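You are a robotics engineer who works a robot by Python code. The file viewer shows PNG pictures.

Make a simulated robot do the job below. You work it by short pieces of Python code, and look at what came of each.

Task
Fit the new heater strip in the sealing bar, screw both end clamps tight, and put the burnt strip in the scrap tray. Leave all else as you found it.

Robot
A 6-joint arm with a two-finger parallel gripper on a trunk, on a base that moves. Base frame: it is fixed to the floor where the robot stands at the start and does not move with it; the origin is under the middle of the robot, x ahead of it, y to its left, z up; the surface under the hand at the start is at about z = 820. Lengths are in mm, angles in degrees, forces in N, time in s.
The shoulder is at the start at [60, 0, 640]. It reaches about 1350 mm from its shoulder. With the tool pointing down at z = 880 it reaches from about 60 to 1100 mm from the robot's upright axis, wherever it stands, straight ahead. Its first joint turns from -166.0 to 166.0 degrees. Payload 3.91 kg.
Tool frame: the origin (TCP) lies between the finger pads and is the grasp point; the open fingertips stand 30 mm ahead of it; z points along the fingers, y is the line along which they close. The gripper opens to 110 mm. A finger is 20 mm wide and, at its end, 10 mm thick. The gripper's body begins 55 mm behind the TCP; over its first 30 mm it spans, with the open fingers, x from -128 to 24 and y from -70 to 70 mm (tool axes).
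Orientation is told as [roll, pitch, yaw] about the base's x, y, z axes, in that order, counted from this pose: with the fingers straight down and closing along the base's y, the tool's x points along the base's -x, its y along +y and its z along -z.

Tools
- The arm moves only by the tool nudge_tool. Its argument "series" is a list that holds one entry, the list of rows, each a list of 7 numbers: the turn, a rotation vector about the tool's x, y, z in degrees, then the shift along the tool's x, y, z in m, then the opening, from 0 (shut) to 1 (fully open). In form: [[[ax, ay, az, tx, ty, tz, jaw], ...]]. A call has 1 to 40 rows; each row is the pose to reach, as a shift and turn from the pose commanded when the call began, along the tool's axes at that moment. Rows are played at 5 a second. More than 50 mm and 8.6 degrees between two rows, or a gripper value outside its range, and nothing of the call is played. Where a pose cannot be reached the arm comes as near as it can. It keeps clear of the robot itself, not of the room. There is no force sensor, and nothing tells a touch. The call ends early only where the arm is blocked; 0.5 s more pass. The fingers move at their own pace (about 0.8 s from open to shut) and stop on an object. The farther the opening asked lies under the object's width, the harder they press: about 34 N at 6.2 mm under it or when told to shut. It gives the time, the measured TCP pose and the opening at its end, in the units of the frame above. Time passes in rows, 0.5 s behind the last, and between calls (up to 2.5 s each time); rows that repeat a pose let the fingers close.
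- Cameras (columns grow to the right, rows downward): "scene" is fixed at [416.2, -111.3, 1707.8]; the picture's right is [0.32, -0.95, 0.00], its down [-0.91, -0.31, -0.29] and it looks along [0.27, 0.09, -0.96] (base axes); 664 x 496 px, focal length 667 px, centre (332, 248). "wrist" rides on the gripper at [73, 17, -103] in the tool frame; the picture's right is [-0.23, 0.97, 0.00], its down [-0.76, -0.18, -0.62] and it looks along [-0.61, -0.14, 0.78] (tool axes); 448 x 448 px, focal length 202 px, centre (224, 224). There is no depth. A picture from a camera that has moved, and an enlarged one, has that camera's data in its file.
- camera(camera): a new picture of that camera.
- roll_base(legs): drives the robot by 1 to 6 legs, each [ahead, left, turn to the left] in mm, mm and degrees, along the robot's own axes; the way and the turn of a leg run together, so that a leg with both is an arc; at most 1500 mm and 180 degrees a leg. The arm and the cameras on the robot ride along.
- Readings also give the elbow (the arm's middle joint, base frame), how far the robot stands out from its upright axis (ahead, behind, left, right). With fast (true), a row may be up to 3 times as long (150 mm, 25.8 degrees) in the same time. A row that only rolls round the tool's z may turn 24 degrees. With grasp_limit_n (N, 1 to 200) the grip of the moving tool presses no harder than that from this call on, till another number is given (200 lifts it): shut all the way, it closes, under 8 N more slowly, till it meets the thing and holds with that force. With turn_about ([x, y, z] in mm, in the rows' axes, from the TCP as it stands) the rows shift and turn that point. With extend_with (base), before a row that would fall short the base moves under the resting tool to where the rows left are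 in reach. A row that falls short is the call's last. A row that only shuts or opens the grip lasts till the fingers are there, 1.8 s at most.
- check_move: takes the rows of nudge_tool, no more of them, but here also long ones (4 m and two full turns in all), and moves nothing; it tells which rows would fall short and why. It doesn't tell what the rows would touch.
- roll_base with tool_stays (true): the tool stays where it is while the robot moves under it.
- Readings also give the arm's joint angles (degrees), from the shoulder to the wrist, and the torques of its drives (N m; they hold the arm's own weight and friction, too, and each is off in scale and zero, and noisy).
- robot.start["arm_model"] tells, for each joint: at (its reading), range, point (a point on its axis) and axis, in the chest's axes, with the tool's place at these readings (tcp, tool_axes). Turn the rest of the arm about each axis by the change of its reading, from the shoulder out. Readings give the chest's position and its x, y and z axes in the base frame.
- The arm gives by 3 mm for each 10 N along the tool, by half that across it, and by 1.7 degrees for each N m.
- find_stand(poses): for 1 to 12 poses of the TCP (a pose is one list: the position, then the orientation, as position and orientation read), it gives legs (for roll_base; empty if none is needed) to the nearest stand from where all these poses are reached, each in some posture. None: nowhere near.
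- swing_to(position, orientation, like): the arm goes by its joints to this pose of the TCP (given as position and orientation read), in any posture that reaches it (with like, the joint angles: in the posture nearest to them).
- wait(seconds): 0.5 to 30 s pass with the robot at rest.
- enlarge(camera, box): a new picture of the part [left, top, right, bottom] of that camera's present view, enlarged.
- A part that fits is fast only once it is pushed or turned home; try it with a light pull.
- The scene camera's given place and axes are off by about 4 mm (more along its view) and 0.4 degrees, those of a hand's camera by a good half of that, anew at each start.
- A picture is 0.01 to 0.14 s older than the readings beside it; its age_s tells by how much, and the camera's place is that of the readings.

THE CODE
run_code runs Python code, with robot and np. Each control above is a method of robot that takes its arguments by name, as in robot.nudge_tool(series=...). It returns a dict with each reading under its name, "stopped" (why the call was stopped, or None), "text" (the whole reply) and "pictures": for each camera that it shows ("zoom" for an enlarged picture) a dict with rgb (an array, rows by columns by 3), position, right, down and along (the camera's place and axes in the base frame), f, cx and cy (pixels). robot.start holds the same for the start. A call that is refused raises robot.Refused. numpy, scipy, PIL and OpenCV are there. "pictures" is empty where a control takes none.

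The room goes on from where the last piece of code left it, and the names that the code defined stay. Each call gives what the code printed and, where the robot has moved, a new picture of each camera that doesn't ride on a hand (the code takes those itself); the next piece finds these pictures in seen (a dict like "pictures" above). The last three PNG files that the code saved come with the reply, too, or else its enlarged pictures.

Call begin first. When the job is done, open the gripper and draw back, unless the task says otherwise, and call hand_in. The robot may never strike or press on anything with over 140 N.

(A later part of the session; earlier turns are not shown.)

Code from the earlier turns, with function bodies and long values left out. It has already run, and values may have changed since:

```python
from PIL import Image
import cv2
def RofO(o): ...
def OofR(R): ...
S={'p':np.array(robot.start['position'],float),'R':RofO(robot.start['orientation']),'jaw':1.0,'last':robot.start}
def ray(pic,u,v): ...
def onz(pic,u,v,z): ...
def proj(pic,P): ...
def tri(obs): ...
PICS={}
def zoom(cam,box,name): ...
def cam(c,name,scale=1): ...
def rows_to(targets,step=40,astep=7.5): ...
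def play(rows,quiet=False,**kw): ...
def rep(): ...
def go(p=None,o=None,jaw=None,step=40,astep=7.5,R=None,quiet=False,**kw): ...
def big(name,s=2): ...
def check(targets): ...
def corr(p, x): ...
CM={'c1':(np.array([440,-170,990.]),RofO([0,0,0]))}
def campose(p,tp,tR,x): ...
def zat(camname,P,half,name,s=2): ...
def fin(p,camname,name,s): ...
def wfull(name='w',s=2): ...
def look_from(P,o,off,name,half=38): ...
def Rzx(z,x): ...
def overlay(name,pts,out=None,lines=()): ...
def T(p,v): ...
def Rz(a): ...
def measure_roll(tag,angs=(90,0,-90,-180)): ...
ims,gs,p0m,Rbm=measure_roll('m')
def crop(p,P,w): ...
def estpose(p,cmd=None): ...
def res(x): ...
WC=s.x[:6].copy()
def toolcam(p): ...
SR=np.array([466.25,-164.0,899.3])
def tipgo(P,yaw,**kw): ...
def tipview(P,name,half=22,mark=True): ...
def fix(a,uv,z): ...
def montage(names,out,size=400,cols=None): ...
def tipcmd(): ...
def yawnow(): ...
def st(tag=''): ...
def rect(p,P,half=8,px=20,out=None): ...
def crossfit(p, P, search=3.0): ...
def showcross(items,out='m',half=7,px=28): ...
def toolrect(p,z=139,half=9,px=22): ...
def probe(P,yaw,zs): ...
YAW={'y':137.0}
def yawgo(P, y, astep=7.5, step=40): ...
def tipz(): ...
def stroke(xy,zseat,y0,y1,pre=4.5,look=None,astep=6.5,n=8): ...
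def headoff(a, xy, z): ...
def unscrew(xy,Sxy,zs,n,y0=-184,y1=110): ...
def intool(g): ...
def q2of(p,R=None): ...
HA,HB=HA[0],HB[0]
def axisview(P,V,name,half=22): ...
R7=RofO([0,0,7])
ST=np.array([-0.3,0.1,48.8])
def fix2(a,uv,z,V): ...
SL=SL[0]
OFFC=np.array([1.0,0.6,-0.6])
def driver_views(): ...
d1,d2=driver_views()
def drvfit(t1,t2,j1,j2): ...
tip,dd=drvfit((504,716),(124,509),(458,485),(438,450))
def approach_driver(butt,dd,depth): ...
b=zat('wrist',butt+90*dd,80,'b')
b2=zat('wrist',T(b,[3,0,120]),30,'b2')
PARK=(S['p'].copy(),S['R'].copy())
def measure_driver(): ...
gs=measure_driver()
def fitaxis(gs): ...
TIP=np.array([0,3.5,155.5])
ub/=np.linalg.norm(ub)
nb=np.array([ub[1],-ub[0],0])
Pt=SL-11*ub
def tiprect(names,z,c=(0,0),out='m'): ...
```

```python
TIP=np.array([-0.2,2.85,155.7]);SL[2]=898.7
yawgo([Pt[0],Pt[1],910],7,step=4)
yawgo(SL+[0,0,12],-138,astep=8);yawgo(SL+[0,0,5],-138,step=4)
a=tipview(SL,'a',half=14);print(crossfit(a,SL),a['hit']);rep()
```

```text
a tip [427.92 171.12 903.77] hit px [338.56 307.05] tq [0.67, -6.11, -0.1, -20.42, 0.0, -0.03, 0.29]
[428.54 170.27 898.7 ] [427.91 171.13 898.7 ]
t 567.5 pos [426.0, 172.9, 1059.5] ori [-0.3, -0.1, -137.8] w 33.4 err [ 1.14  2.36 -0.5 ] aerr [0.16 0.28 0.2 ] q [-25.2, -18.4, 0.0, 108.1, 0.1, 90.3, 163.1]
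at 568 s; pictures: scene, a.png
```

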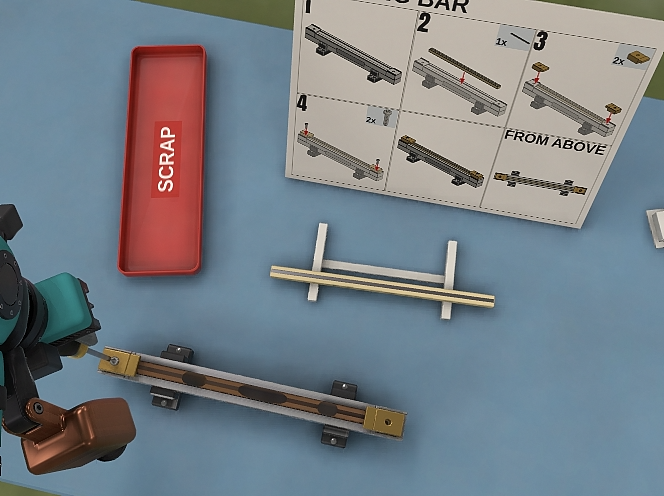

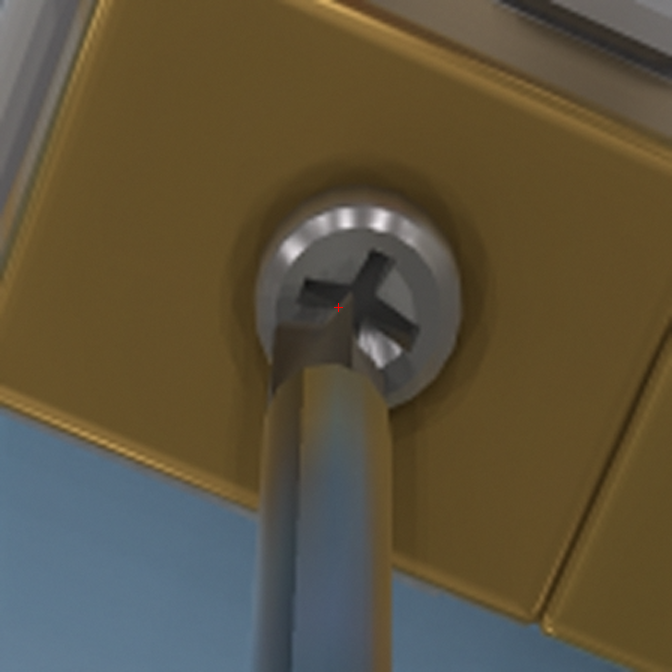

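```python
TIP=np.array([-0.2,2.3,155.7])
d=fix(PICS['a'],(358,313),SL[2]);xyL=(tipcmd()+d)[:2];print(xyL)
def stroke2(xy,zseat,y0,y1,pre=4.0,dy=25,lim=0.45,astep=6.5,enter=True):
    sg=np.sign(y1-y0)
    if enter:
        up=zseat+12
        if tipcmd()[2]<zseat+7.5: yawgo([*tipcmd()[:2],up],YAW['y'],step=4)
        yawgo([*xy,max(zseat+8,tipcmd()[2])],y0,astep=8.3)
        yawgo([*xy,zseat+5],y0,step=5)
    yawgo([*xy,zseat-pre],y0,step=2)
    log=[(y0,tipz(),S['last']['joint torques'][3],S['last']['joint torques'][6]-0.24)]
    n=int(np.ceil(abs(y1-y0)/dy))
    for y in np.linspace(y0,y1,n+1)[1:]:
        yawgo([*xy,zseat-pre],y,astep=astep)
        log.append((y,tipz(),S['last']['joint torques'][3],S['last']['joint torques'][6]-0.24))
        if abs(log[-1][3])>lim: print('TORQUE at',y);break
    log=np.array(log);print('z',np.round(log[:,1],1),'f',((log[-3:,2].mean()+20.8)/0.52).round(1),'\n t6',log[:,3],'w',S['last']['grip_width'])
    return log
log=stroke2(xyL,895.4,-138,180,dy=20)
yawgo([*xyL,918],YAW['y'],step=4)
a=tipview(SL+[0,0,0.7],'a',half=18,mark=False)
```

```text
shift [ 0.61 -1.44  0.  ]
[427.85 167.86]
z [894.4 895.7 894.8 895.  895.1 895.2 896.  895.2 895.3 895.7 895.8 896.7 895.3 894.3 894.4 894.9 895. ] f 11.0 
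 t6 [-0.09 -0.03 -0.05  0.02  0.02 -0.04  0.02  0.06 -0.02 -0.07  0.04 -0.09  0.03 -0.01 -0.01  0.03  0.01] w 33.3
a tip [428.62 168.01 917.87] hit px [366.05 314.16] tq [1.34, -6.01, -0.02, -20.81, 0.04, 0.18, 0.21]
at 593 s; pictures: scene, a.png
```

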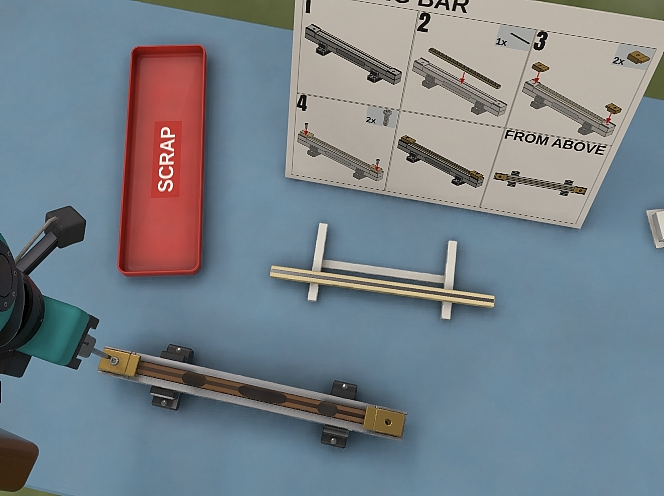

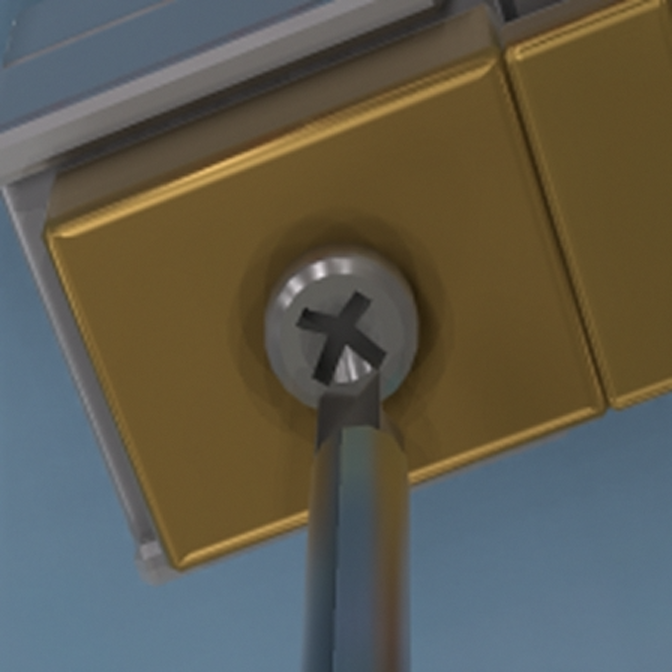

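```python
def sview(name,box=(100,349,132,373)):
    p=dict(zoom('scene',box,name));PICS[name]=p;return p
sview('e0');zs=895.3
for k in range(4):
    log=stroke2(xyL,zs+0.4,-138,180,dy=40)
    zs+=0.75
    yawgo([*xyL,zs+24],YAW['y'],step=5);sview(f'e{k+1}')
    if YAW['y']!=180: break
def marks(n):
    p=PICS[n];im=p['rgb'].copy();P0=onz(PICS['sL'],215,214,898.7)
    for h in range(0,7):
        u,v=proj(p,P0+[0,0,h]);cv2.circle(im,(int(u),int(v)),2,(255,0,0) if h%5 else (0,255,0),-1)
    p=dict(p);p['rgb']=im[50:450,100:560];PICS[n+'m']=p;return n+'m'
import os
for k in range(5): os.remove(f'e{k}.png')
montage([marks(f'e{k}') for k in range(5)],'m',400,3)
```

```text
z [896.3 896.8 896.4 896.3 896.6 896.7 896.2 895.6 898. ] f 13.0 
 t6 [-0.02  0.08 -0.09 -0.1   0.04  0.    0.09  0.    0.05] w 33.3
z [896.5 898.4 896.1 896.2 898.  897.4 896.  897.  896.1] f 11.3 
 t6 [-0.03  0.03 -0.01  0.04  0.05  0.04 -0.04  0.   -0.06] w 33.3
z [897.4 898.2 896.8 896.4 897.5 897.5 896.2 898.  897.6] f 12.4 
 t6 [ 0.03  0.03 -0.07 -0.05  0.05  0.07 -0.04  0.03  0.07] w 33.2
z [898.9 898.2 898.  898.7 898.8 898.8 898.8 898.9 899.3] f 12.4 
 t6 [-0.05  0.07 -0.07  0.01  0.08 -0.07 -0.04  0.01 -0.08] w 33.2
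at 710 s; pictures: scene, m.png
```

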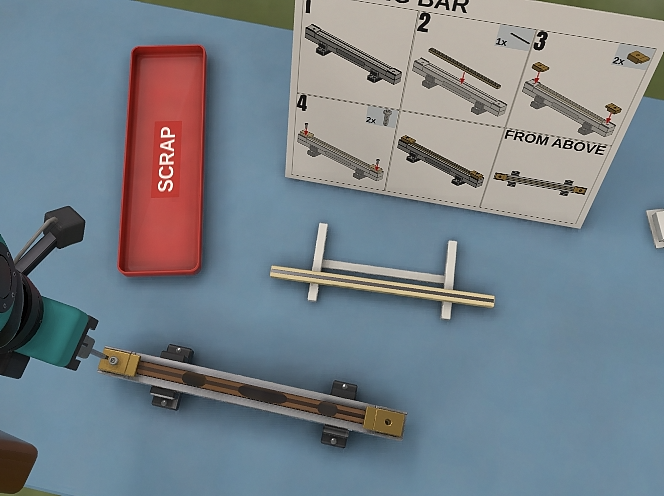

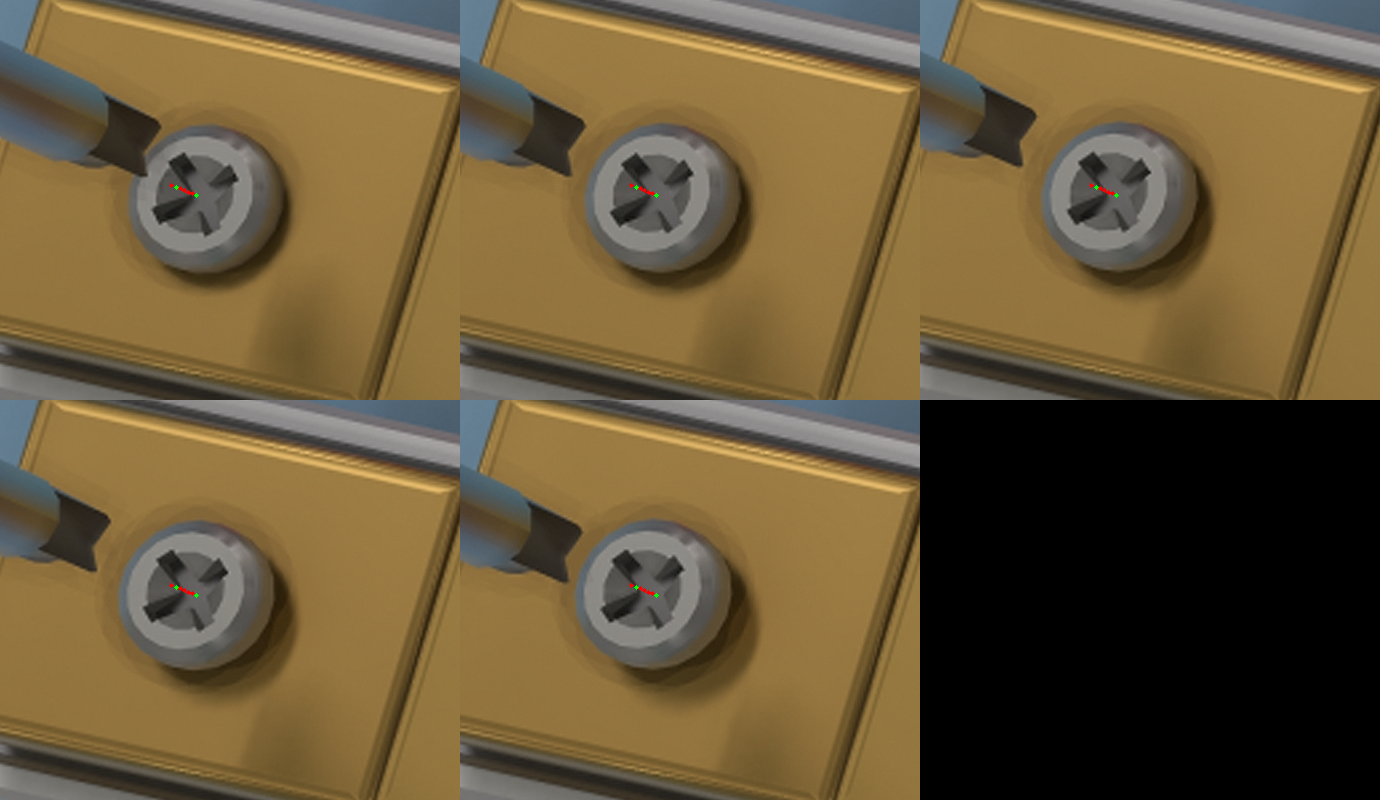

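```python
log=stroke2(xyL,zs+0.4,-138,180,pre=2.8,dy=20,lim=0.25)
zs+=0.6
yawgo([*xyL,zs+24],YAW['y'],step=5);sview('e5');os.remove('e5.png')
def ringc(n):
    im=PICS[n]['rgb'].astype(float);m=((im[...,0]-im[...,2])<14)&(im.sum(-1)>340)&(im.sum(-1)<460)
    m[:150]=0;m[330:]=0;m[:,:215]=0;m[:,380:]=0
    yy,xx=np.mgrid[-70:71,-70:71];r=np.hypot(xx,yy);k=((r>42)&(r<56)).astype(np.float32)
    sc=cv2.filter2D(m.astype(np.float32),-1,k);j,i=np.unravel_index(sc.argmax(),sc.shape);return i,j
print([ringc(f'e{k}') for k in range(6)])
montage([marks('e4'),marks('e5')],'m',400)
```

```text
z [899.6 899.6 898.3 899.1 899.1 898.6 898.6 898.4 898.4 899.4 899.  899.1 899.1 899.1 898.7 898.7 898.6] f 7.3 
 t6 [-0.02  0.07 -0.03 -0.02 -0.04  0.09  0.04 -0.05  0.08  0.05  0.    0.06 -0.03  0.   -0.09  0.    0.01] w 33.2
[(np.int64(295), np.int64(244)), (np.int64(291), np.int64(243)), (np.int64(287), np.int64(242)), (np.int64(285), np.int64(240)), (np.int64(281), np.int64(239)), (np.int64(281), np.int64(239))]
at 745 s; pictures: scene, m.png
```

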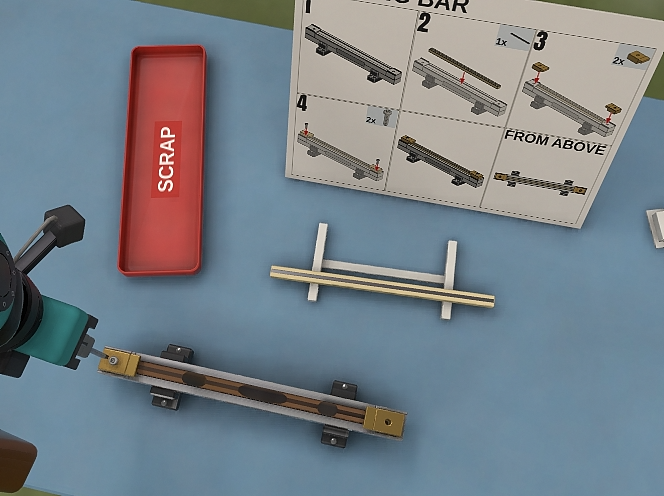

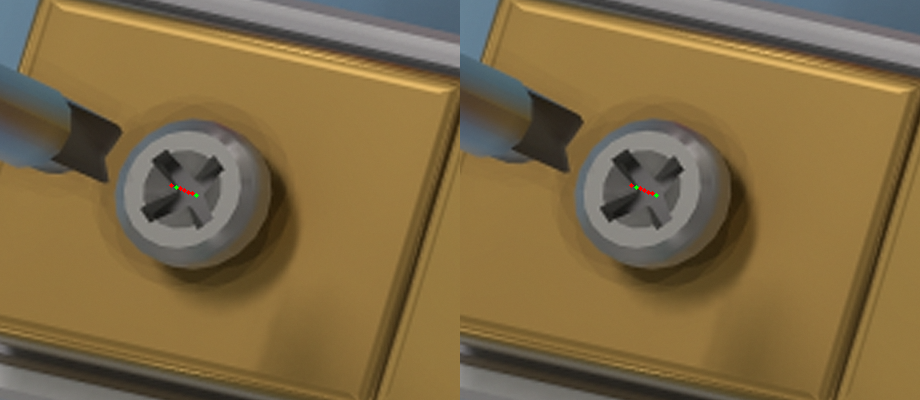

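```python
def park_driver():
    yawgo([*tipcmd()[:2],960],YAW['y'],step=15)
    yawgo([*tipcmd()[:2],960],7,astep=8)
    yawgo([440,-330,960],7,step=35)
    yawgo([440,-330,960],-173,astep=8)
    go(PARK[0]+[0,0,200],R=PARK[1],astep=6,step=25,quiet=True)
    go(PARK[0]+[0,0,15],step=20,quiet=True)
    go(PARK[0]+[0,0,0.0],step=4);print(S['last']['joint torques'])
    for j in(0.335,0.37,0.5): go(jaw=j,quiet=True)
    wfull('w0',1)
    go(S['p']-95*PARK[1][:,2],step=12,quiet=True)
    wfull('w1',1)
    go(S['p']+[0,0,180],step=30,quiet=True)
    go([420,-420,1020],quiet=True)
    go(None,[0,0,-173],quiet=True);go(None,[0,0,-83],quiet=True);go(None,[0,0,7],quiet=True);YAW['y']=7
    montage(['w0','w1'],'m',448)
park_driver()
```

```text
t 769.0 pos [363.6, -460.0, 836.6] ori [-3.5, 86.4, -179.1] w 33.2 err [ 0.94  1.7  -0.48] aerr [ 0.2   0.2  -0.18] q [78.2, 3.8, 0.0, 134.5, 93.3, 82.5, 41.7]
[0.38, -24.32, -0.16, -15.44, 0.84, 1.25, 0.19]
at 785 s; pictures: scene, m.png
```

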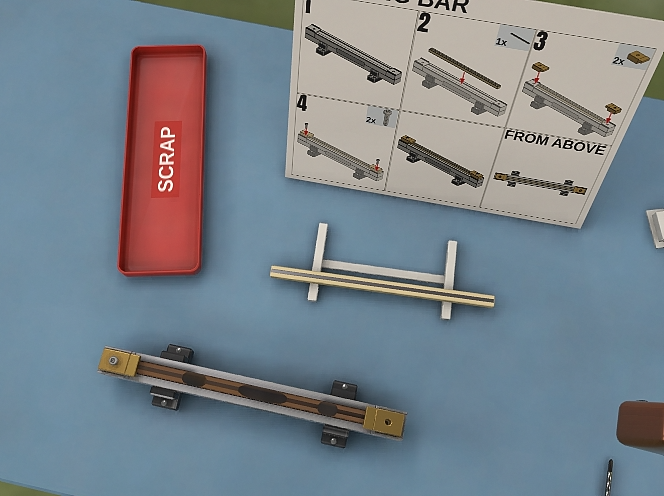

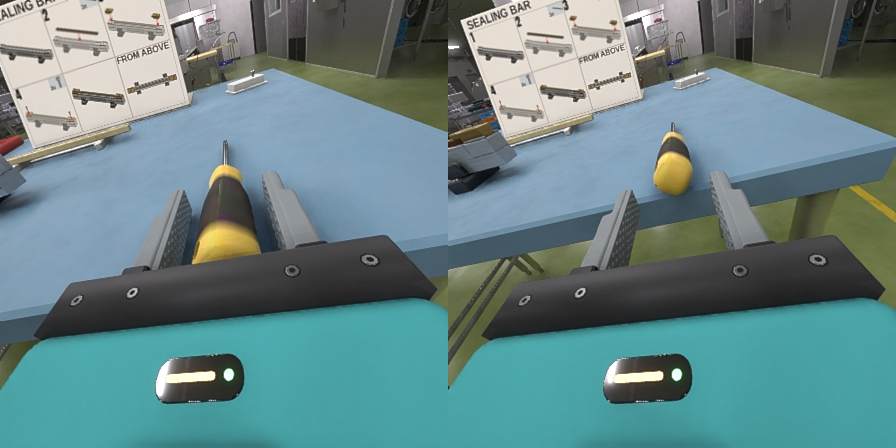

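```python
HL=np.array([SL[0],SL[1],902.8])
go([440,100,1000],jaw=0.2,quiet=True)
go(np.r_[xyL,960]-OFFC,quiet=True)
go(np.r_[xyL,937]-OFFC,step=8)
a=axisview(HL,[0,0,30],'a',26)
```

```text
t 791.2 pos [428.4, 168.7, 936.0] ori [0.0, 0.2, 6.9] w 22.2 err [ 1.55  1.44 -1.6 ] aerr [-0.02  0.2  -0.1 ] q [-24.6, -18.0, 0.0, 120.8, 0.2, 77.4, 17.7]
tip [428.61 168.49 905.94] hit px [333.68 369.36]
at 791 s; pictures: scene, a.png
```

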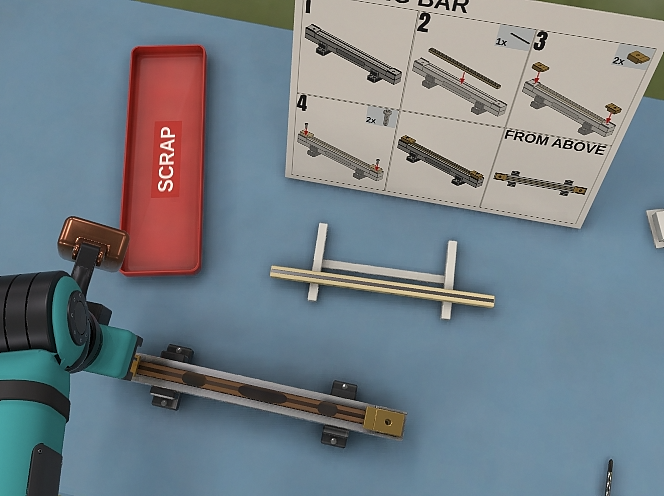

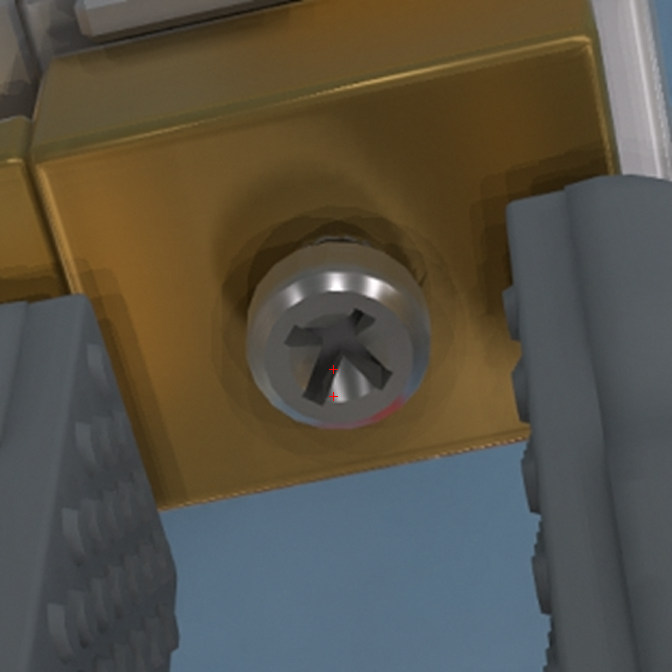

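```python
d=fix2(PICS['a'],(339,357),HL[2],[0,0,30])
pSL=S['p']+d;pSL[2]=928.2
go(pSL,step=3,quiet=True)
go(jaw=0,grasp_limit_n=6);print(S['last']['joint torques'])
zat('wrist',HL,30,'e0',1)
go(pSL+[0,0,3.5],step=1);print(S['last']['joint torques'])
zat('wrist',HL,30,'e1',1)
montage(['e0','e1'],'m',448)
```

```text
shift [-0.78  0.39  0.  ]
t 793.9 pos [427.6, 169.4, 927.2] ori [0.1, 0.1, 6.9] w 10.2 err [ 1.52  1.74 -1.  ] aerr [ 0.09  0.11 -0.1 ] q [-24.6, -17.9, 0.0, 121.7, 0.2, 76.3, 17.6]
[1.41, -6.37, 0.45, -20.5, -0.19, -0.46, 0.22]
t 795.0 pos [428.0, 169.4, 930.5] ori [0.2, 0.2, 6.9] w 10.2 err [ 1.92  1.74 -1.2 ] aerr [ 0.17  0.22 -0.1 ] q [-24.6, -18.0, 0.0, 121.4, 0.2, 76.6, 17.7]
[0.91, -6.69, 0.35, -20.25, -0.07, -0.11, 0.18]
at 795 s; pictures: scene, m.png
```

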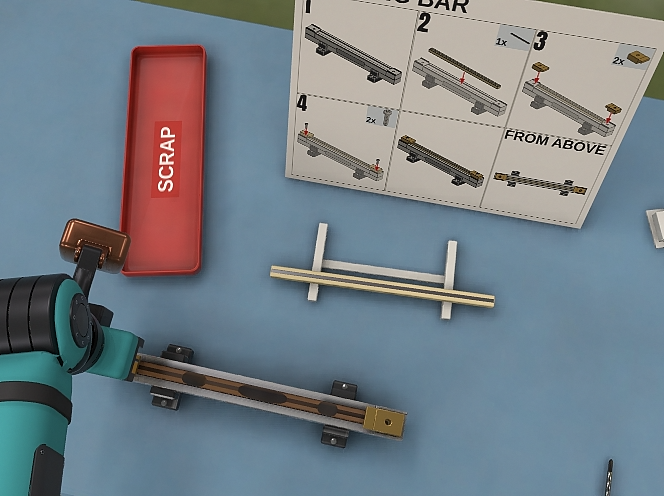

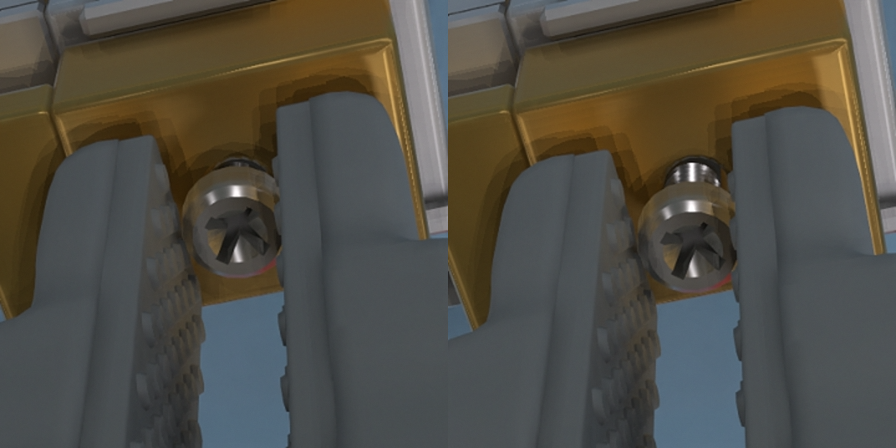

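```python
go(pSL+[0,0,12],step=2,grasp_limit_n=10,quiet=True)
go(pSL+[0,0,30],step=3,quiet=True)
go(pSL+[0,0,70],step=15,quiet=True)
go([500,-200,990],step=35,quiet=True);go([640,-480,980],step=35,quiet=True)
go(HB+[0,0,50]-R7@ST+[0,-1.5,2],step=30,quiet=True)
go(HB+[0,0,6]-R7@ST+[0,-1.5,2],step=10)
a=axisview(HB,ST,'a')
```

```text
t 808.5 pos [850.4, -459.8, 891.7] ori [0.1, 0.1, 6.8] w 9.7 err [ 2.14  2.66 -3.16] aerr [ 0.09  0.11 -0.2 ] q [30.3, 32.8, 0.0, 63.0, 0.0, 83.9, -37.2]
tip [ 850.82 -459.71  843.38] hit px [366.92 389.42]
at 809 s; pictures: scene, a.png
```

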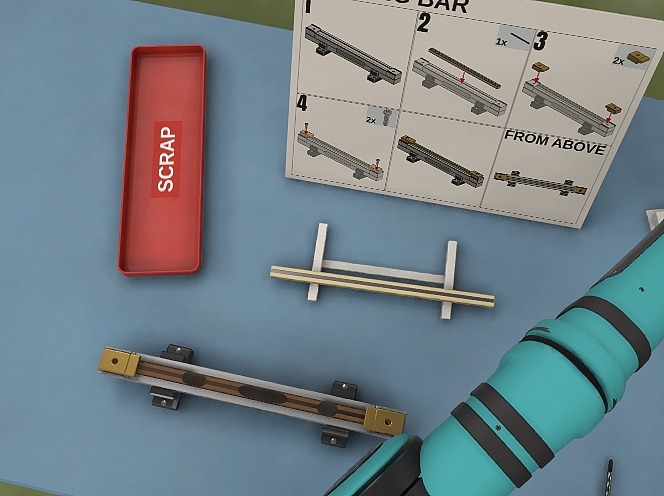

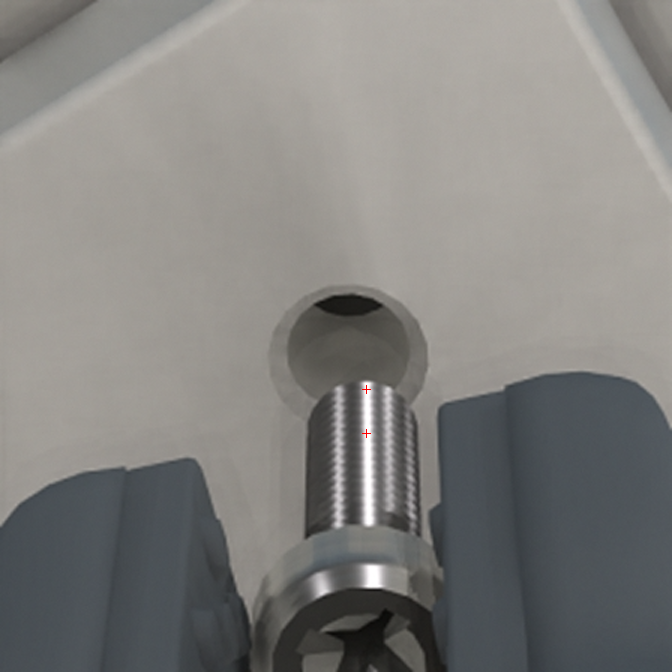

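```python
ST=np.array([0.1,-0.1,48.8])
d=fix2(PICS['a'],(348,359),HB[2],ST)
go(S['p']+d+[0,0,-4.5],step=3)
a=axisview(HB,ST,'a')
```

```text
shift [-1.53 -0.59  0.  ]
t 809.3 pos [849.6, -461.6, 889.0] ori [0.1, 0.1, 6.8] w 9.7 err [ 2.87  1.46 -1.36] aerr [ 0.09  0.11 -0.2 ] q [30.4, 32.7, 0.0, 63.6, 0.0, 83.5, -37.3]
tip [ 848.79 -462.15  840.66] hit px [315.8  344.97]
at 809 s; pictures: scene, a.png
```

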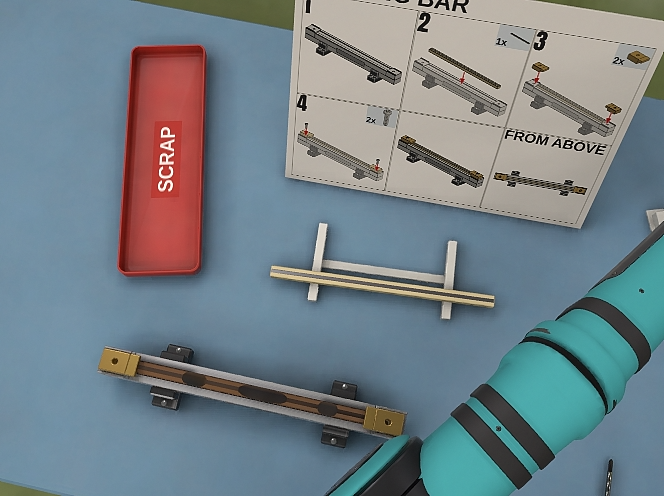

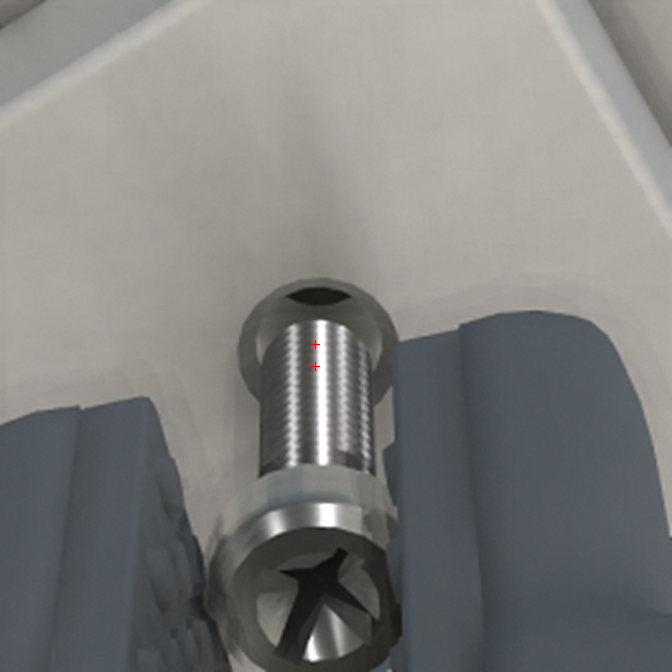

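```python
pH=S['p'].copy()
for dz_ in (3,6,9,11.5,13):
    go(pH-[0,0,dz_],step=1.5,quiet=True);print(S['last']['position'],S['last']['joint torques'][3])
    if S['last']['joint torques'][3]>-19.3: break
pHB=S['p'].copy()
zat('wrist',HB+[0,0,5],26,'e0',1)
go(jaw=0.2,quiet=True)
go(S['p']+[0,0,40],step=8,quiet=True)
go([780,-490,950],jaw=0.6,quiet=True)
zat('wrist',(HA+HB)/2+[0,0,5],38,'e1',1)
go([600,-400,990],quiet=True)
montage(['e0','e1'],'m',448)
```

```text
[849.4, -461.9, 886.3] -20.74
[847.7, -461.9, 882.6] -20.6
[849.4, -460.7, 880.5] -20.68
[847.8, -461.6, 877.9] -20.64
[848.5, -460.5, 876.3] -20.79
at 818 s; pictures: scene, m.png
```

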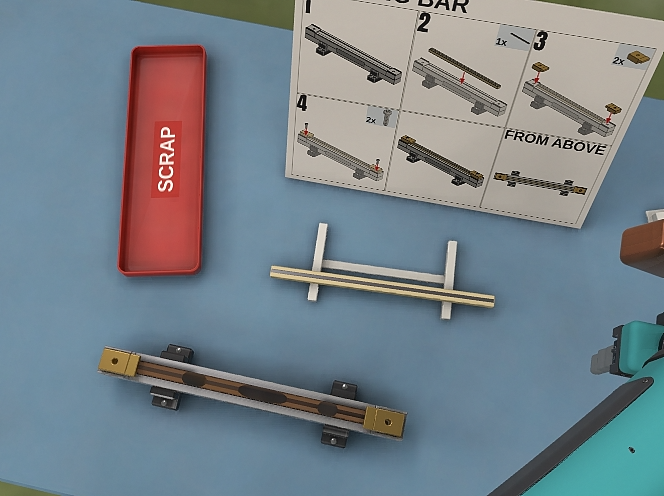

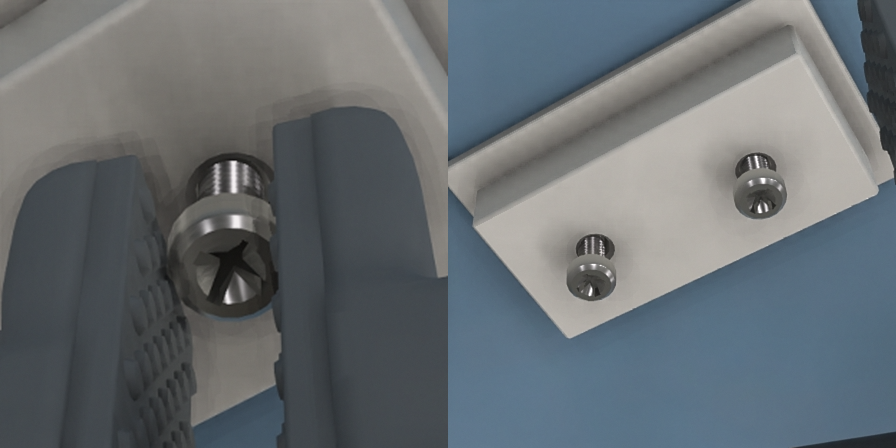

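```python
go([450,-420,1030],quiet=True)
BOXR=[348,392,428,452];BOXL=[80,332,160,392]
PICS['refR']=dict(zoom('scene',BOXR,'refR'));PICS['refL']=dict(zoom('scene',BOXL,'refL'))
montage(['refL','refR'],'m',496)
c5=campose(PICS['c5'],*estpose(PICS['c5'],CM['c5']),WC);c6=campose(PICS['c6'],*estpose(PICS['c6'],CM['c6']),WC)
print('ridge end top',tri([(c5,100/2,283/2),(c6,402/2,86/2)]),'block corner',tri([(c5,82/2,232/2),(c6,405/2,28/2)]),'tongue under',tri([(c5,755/2,176/2),(c6,729/2,395/2)]))
YB=np.degrees(np.arctan2(ub[1],ub[0]));print(YB)
go(np.r_[SR[:2],970]-OFFC,[0,0,YB],jaw=0.4,quiet=True)
go(np.r_[SR[:2],930]-OFFC,step=10)
a=axisview(np.r_[SR[:2],895.3],[0,0,30],'a',48)
```

```text
ridge end top (array([ 454.89, -187.33,  882.57]), [array([-0.3, -0.4]), array([-0.1,  0.6])]) block corner (array([ 453.74, -187.73,  879.15]), [array([0., 0.]), array([ 0. , -0.1])]) tongue under (array([ 451.43, -138.47,  888.77]), [array([0.1, 0.2]), array([ 0. , -0.1])])
96.62003584160242
t 824.7 pos [467.1, -163.3, 930.5] ori [-0.1, 0.1, 96.3] w 44.6 err [ 1.85  1.3  -0.1 ] aerr [-0.09 -0.11 -0.32] q [21.9, -14.7, 0.0, 118.8, 0.0, 75.7, -118.3]
tip [ 466.55 -163.05  900.48] hit px [348.79 351.88]
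at 825 s; pictures: scene, m.png, a.png
```

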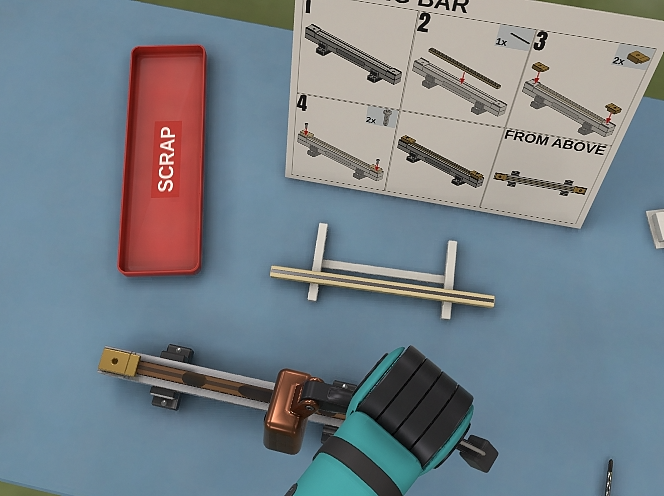

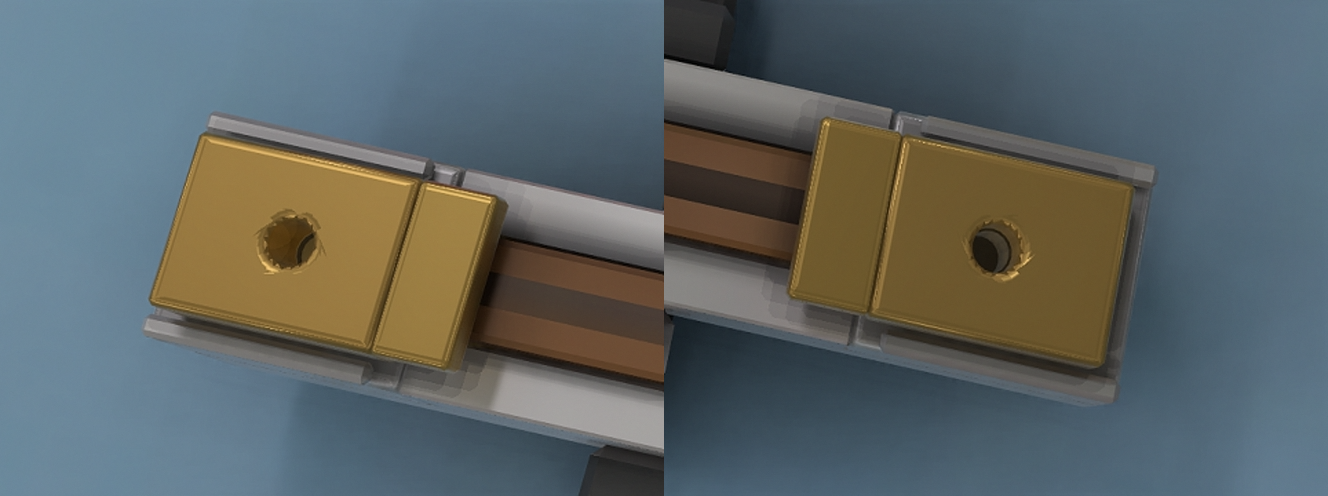

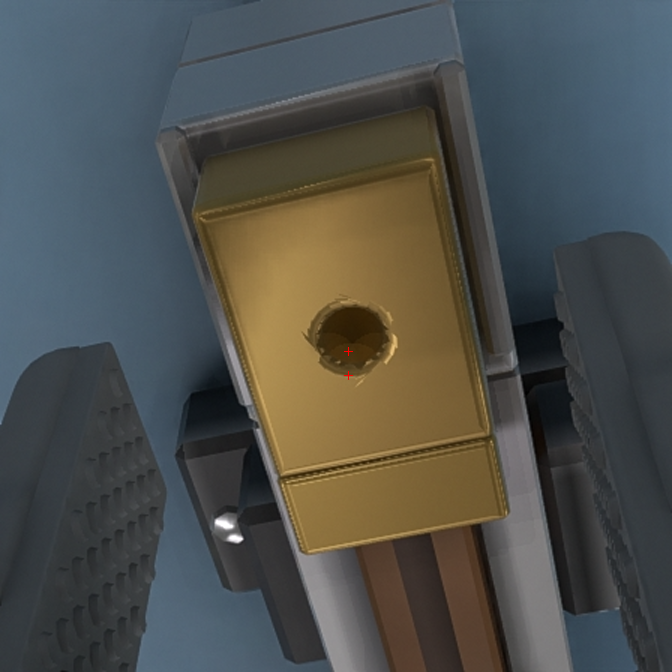

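```python
d=fix2(PICS['a'],(352,338),895.3,[0,0,30])
pCR=S['p']+d;pCR[2]=915.8
go(pCR,step=5,quiet=True)
go(jaw=0,grasp_limit_n=15);print(S['last']['joint torques'])
PICS['gripR']=zat('wrist',np.r_[SR[:2],888],50,'gripR',1);RCR=S['R'].copy()
go(pCR+[0,0,8],step=2,quiet=True);go(pCR+[0,0,35],step=10,quiet=True)
zat('wrist',np.r_[SR[:2],895],50,'e1',1)
def setdown(p,zfree,zmin,thr=1.3):
    go([p[0],p[1],zfree],step=12,quiet=True);b0=S['last']['joint torques'][3];z=zfree
    while z>zmin:
        z-=1;go([p[0],p[1],z],quiet=True)
        if S['last']['joint torques'][3]-b0>thr: break
    print('down at',z,S['last']['position'],S['last']['joint torques'][3]-b0);return z
pTR=np.array([490,-265,0.])
go([*pTR[:2],950],step=25,quiet=True)
zTR=setdown(pTR,859,851)
go(S['p']+[0,0,0.7],quiet=True);pTR=S['p'].copy()
go(jaw=0.4,quiet=True);go(S['p']+[0,0,100],step=15,quiet=True)
zat('wrist',[490,-265,835],38,'e2',1)
montage(['gripR','e1','e2'],'m',448)
```

```text
shift [-0.54 -1.64  0.  ]
t 827.2 pos [466.4, -164.8, 915.0] ori [0.0, 0.0, 96.4] w 26.1 err [ 1.69  1.44 -0.8 ] aerr [-0.    0.   -0.22] q [22.1, -14.3, 0.0, 120.1, 0.0, 74.2, -118.5]
[0.79, -9.52, 0.56, -20.61, 0.18, 0.1, 0.22]
down at 855 [491.5, -263.8, 853.9] 1.3399999999999999
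at 838 s; pictures: scene, m.png
```

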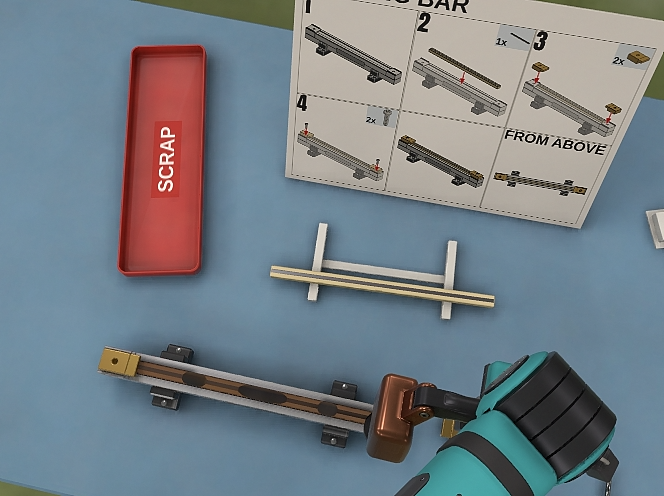

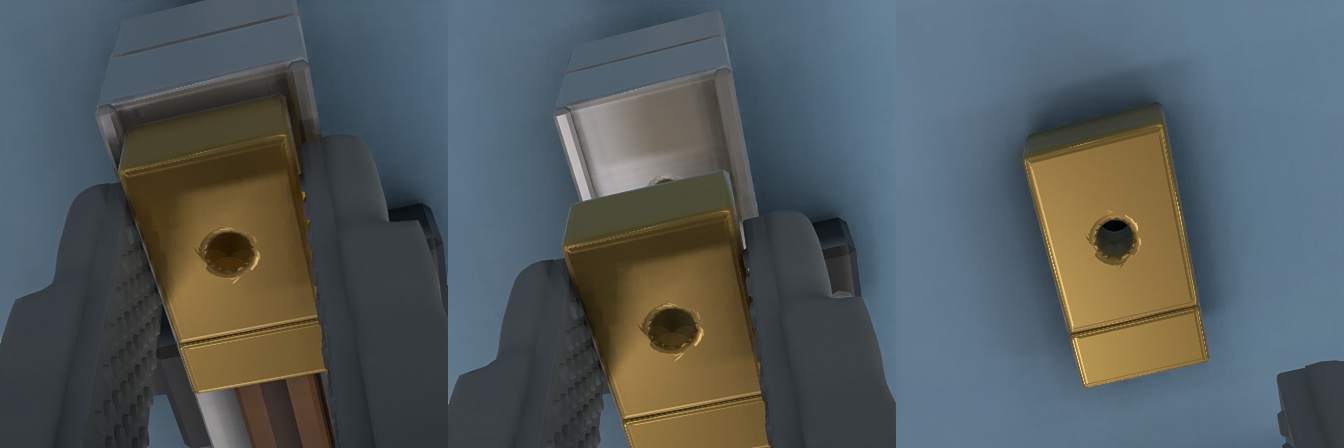

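```python
go([440,100,1000],[0,0,7],quiet=True)
go(np.r_[xyL,970]-OFFC,[0,0,YB-180],quiet=True)
go(np.r_[xyL,930]-OFFC,step=10)
a=axisview(np.r_[SL[:2],894.8],[0,0,30],'a',48)
```

```text
t 845.7 pos [427.5, 167.6, 930.1] ori [-0.2, -0.1, -83.3] w 43.9 err [ 0.65  0.34 -0.5 ] aerr [-0.12  0.19  0.08] q [-24.6, -18.0, 0.0, 121.3, -0.1, 76.8, 108.1]
tip [427.89 168.37 900.28] hit px [348.79 343.47]
at 846 s; pictures: scene, a.png
```

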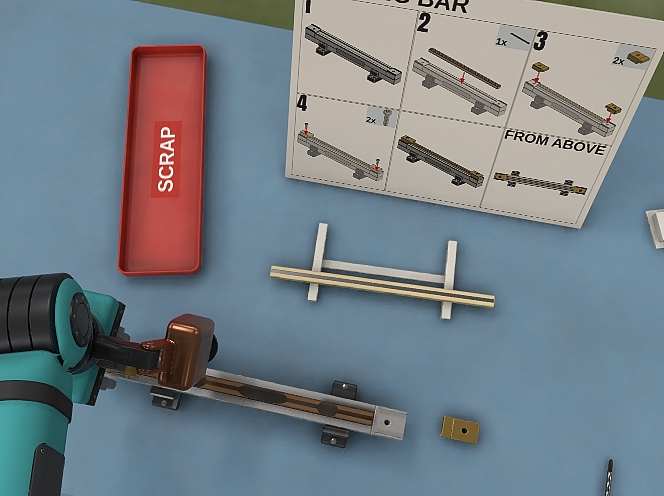

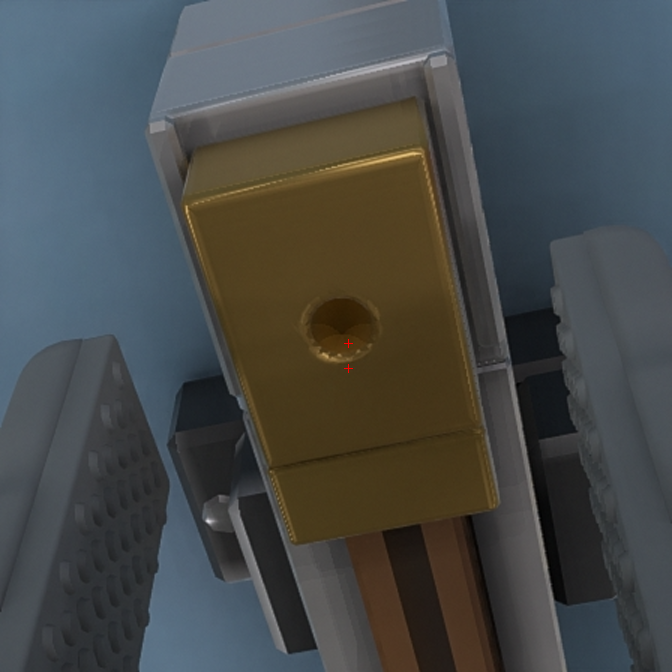

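```python
d=fix2(PICS['a'],(340,329),894.8,[0,0,30])
pCL=S['p']+d;pCL[2]=915.5
go(pCL,step=5,quiet=True)
go(jaw=0,grasp_limit_n=15);print(S['last']['joint torques'])
PICS['gripL']=zat('wrist',np.r_[SL[:2],888],50,'gripL',1);RCL=S['R'].copy()
go(pCL+[0,0,8],step=2,quiet=True);go(pCL+[0,0,35],step=10,quiet=True)
pTL=np.array([440,275,0.])
go([*pTL[:2],950],step=25,quiet=True)
zTL=setdown(pTL,859,851)
go(S['p']+[0,0,0.7],quiet=True);pTL=S['p'].copy()
go(jaw=0.4,quiet=True);go(S['p']+[0,0,100],step=15,quiet=True)
zat('wrist',[440,275,835],38,'e2',1)
go([400,330,1050],quiet=True)
PICS['oldR']=dict(zoom('scene',BOXR,'oldR'));PICS['oldL']=dict(zoom('scene',BOXL,'oldL'))
montage(['oldL','oldR'],'m2',496)
montage(['gripL','e2'],'m',448)
```

```text
shift [-0.75  1.87  0.  ]
t 848.4 pos [427.7, 170.9, 913.7] ori [-0.2, -0.1, -83.3] w 26.0 err [ 1.6   1.77 -1.8 ] aerr [-0.12  0.19  0.08] q [-24.9, -17.7, 0.0, 122.9, -0.1, 74.9, 108.4]
[1.81, -6.74, 0.63, -21.01, -0.19, -0.09, 0.2]
down at 854 [440.2, 277.4, 854.2] 1.3200000000000003
at 861 s; pictures: scene, m2.png, m.png
```

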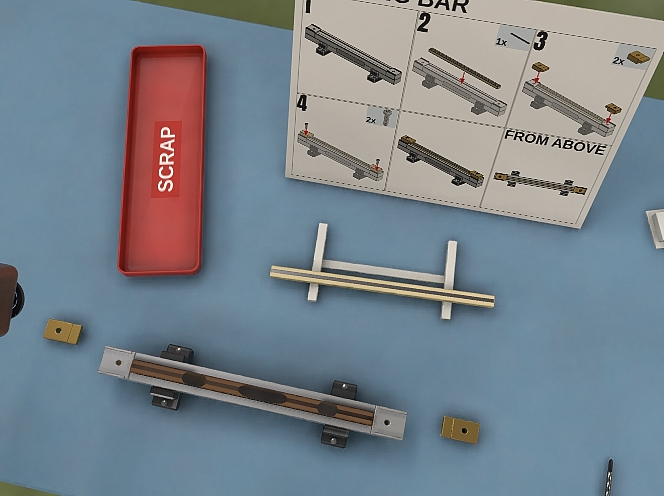

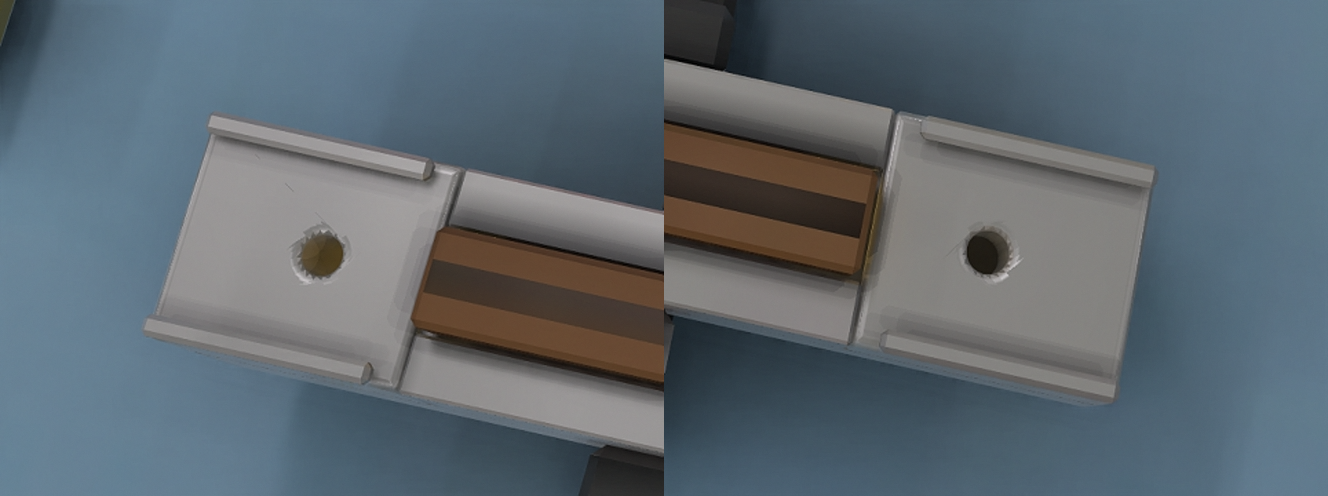

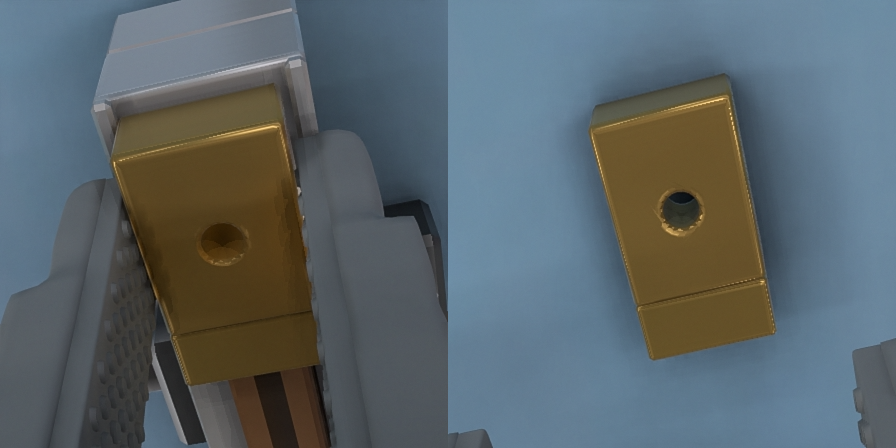

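```python
pM=(pCR+pCL)/2;print(pM)
go([440,100,1000],[0,0,YB-180],jaw=0.32,quiet=True)
go([*pM[:2],960],quiet=True)
go([*pM[:2],925],step=10)
PM=(SR+SL)/2;PM[2]=888.6
a=axisview(PM,[0,0,30],'a',48)
```

```text
[445.4    1.44 915.65]
t 864.9 pos [445.9, 2.6, 924.0] ori [-0.2, -0.2, -83.4] w 35.0 err [ 0.5   1.16 -1.  ] aerr [-0.22  0.18 -0.02] q [-0.4, -19.9, 0.0, 123.4, -0.1, 76.6, 83.8]
tip [445.54   2.72 894.2 ] hit px [327.79 342.94]
at 865 s; pictures: scene, a.png
```

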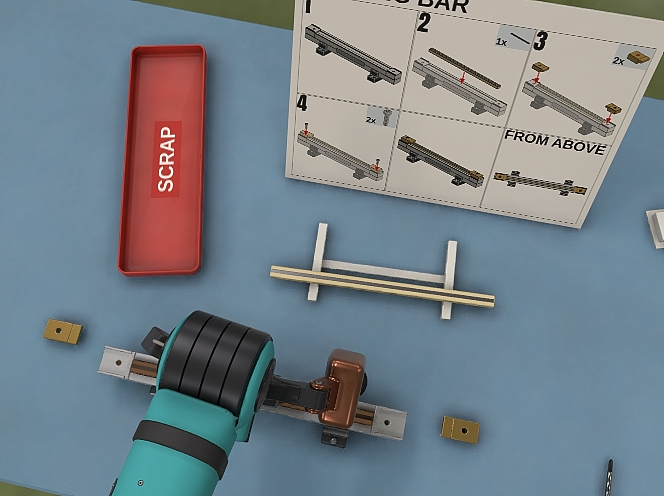

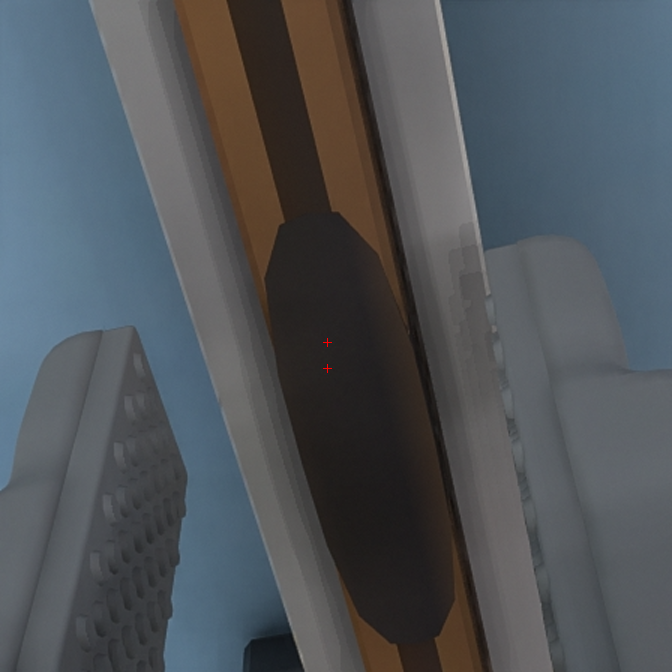

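```python
d=fix2(PICS['a'],(341,340),888.6,[0,0,30]);d=nb*(d@nb)
pM=S['p']+d;pM[2]=911.8
go(pM,step=4);print(S['last']['joint torques'])
go(jaw=0,grasp_limit_n=15);print(S['last']['joint torques']);RM=S['R'].copy()
wfull('gripM',1)
go(pM+[0,0,5],step=1.5);print(S['last']['joint torques'])
go(pM+[0,0,30],step=5);print(S['last']['joint torques'])
wfull('e1',1)
montage(['gripM','e1'],'m',448)
```

```text
shift [1.48 0.2  0.  ]
t 866.1 pos [448.1, 3.2, 908.9] ori [-0.2, -0.2, -83.4] w 35.0 err [ 1.22  1.59 -2.9 ] aerr [-0.22  0.18 -0.02] q [-0.4, -19.4, 0.0, 124.5, -0.1, 75.0, 83.8]
[1.01, -4.69, 0.33, -19.94, -0.17, -0.12, 0.21]
t 868.2 pos [448.0, 3.0, 908.9] ori [-0.1, -0.1, -83.4] w 14.6 err [ 1.12  1.39 -2.9 ] aerr [-0.11  0.09 -0.02] q [-0.3, -19.5, 0.0, 124.5, -0.1, 74.9, 83.7]
[0.68, -4.17, 0.25, -21.54, -0.07, -0.48, 0.18]
t 869.3 pos [447.6, 3.5, 915.0] ori [-0.1, -0.1, -83.4] w 14.6 err [ 0.72  1.89 -1.8 ] aerr [-0.11  0.09 -0.02] q [-0.5, -19.5, 0.0, 124.1, -0.1, 75.4, 83.9]
[1.43, -5.78, 0.31, -21.89, -0.1, 0.02, 0.18]
t 870.8 pos [447.5, 3.1, 941.0] ori [-0.1, -0.1, -83.4] w 14.6 err [ 0.62  1.49 -0.8 ] aerr [-0.11  0.09 -0.02] q [-0.4, -19.9, 0.0, 121.7, -0.1, 78.3, 83.8]
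[1.17, -4.47, 0.48, -21.51, -0.25, -0.03, 0.27]
at 871 s; pictures: scene, m.png
```

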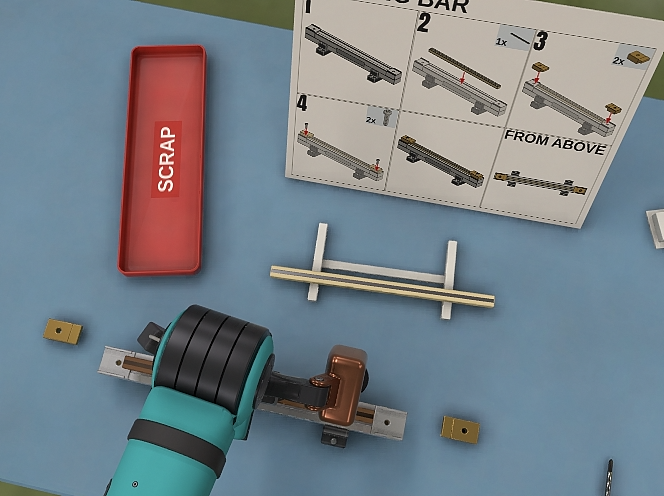

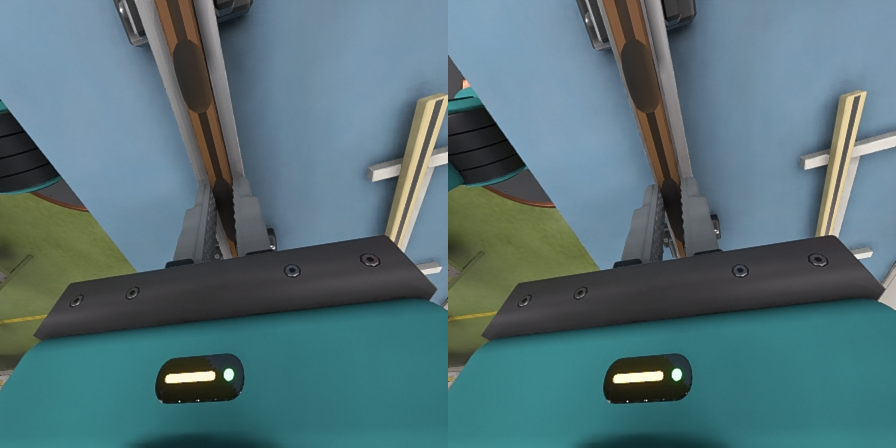

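```python
pTO=np.array([528,8,0.])
go([*pTO[:2],945],step=20,quiet=True)
zTO=setdown(pTO,864,851)
go(S['p']+[0,0,0.7],quiet=True);pTO=S['p'].copy()
go(jaw=0.3,quiet=True);go(S['p']+[0,0,100],step=15,quiet=True)
go([400,330,1050],quiet=True)
PICS['bareR']=dict(zoom('scene',BOXR,'bareR'));PICS['bareL']=dict(zoom('scene',BOXL,'bareL'))
montage(['bareL','bareR'],'m2',496)
PICS['nL']=dict(zoom('scene',[255,245,335,305],'nL'));PICS['nR']=dict(zoom('scene',[430,268,510,328],'nR'))
montage(['nL','nR'],'m',496)
```

```text
down at 854 [528.8, 8.3, 852.8] 1.3099999999999987
at 885 s; pictures: scene, m2.png, m.png
```

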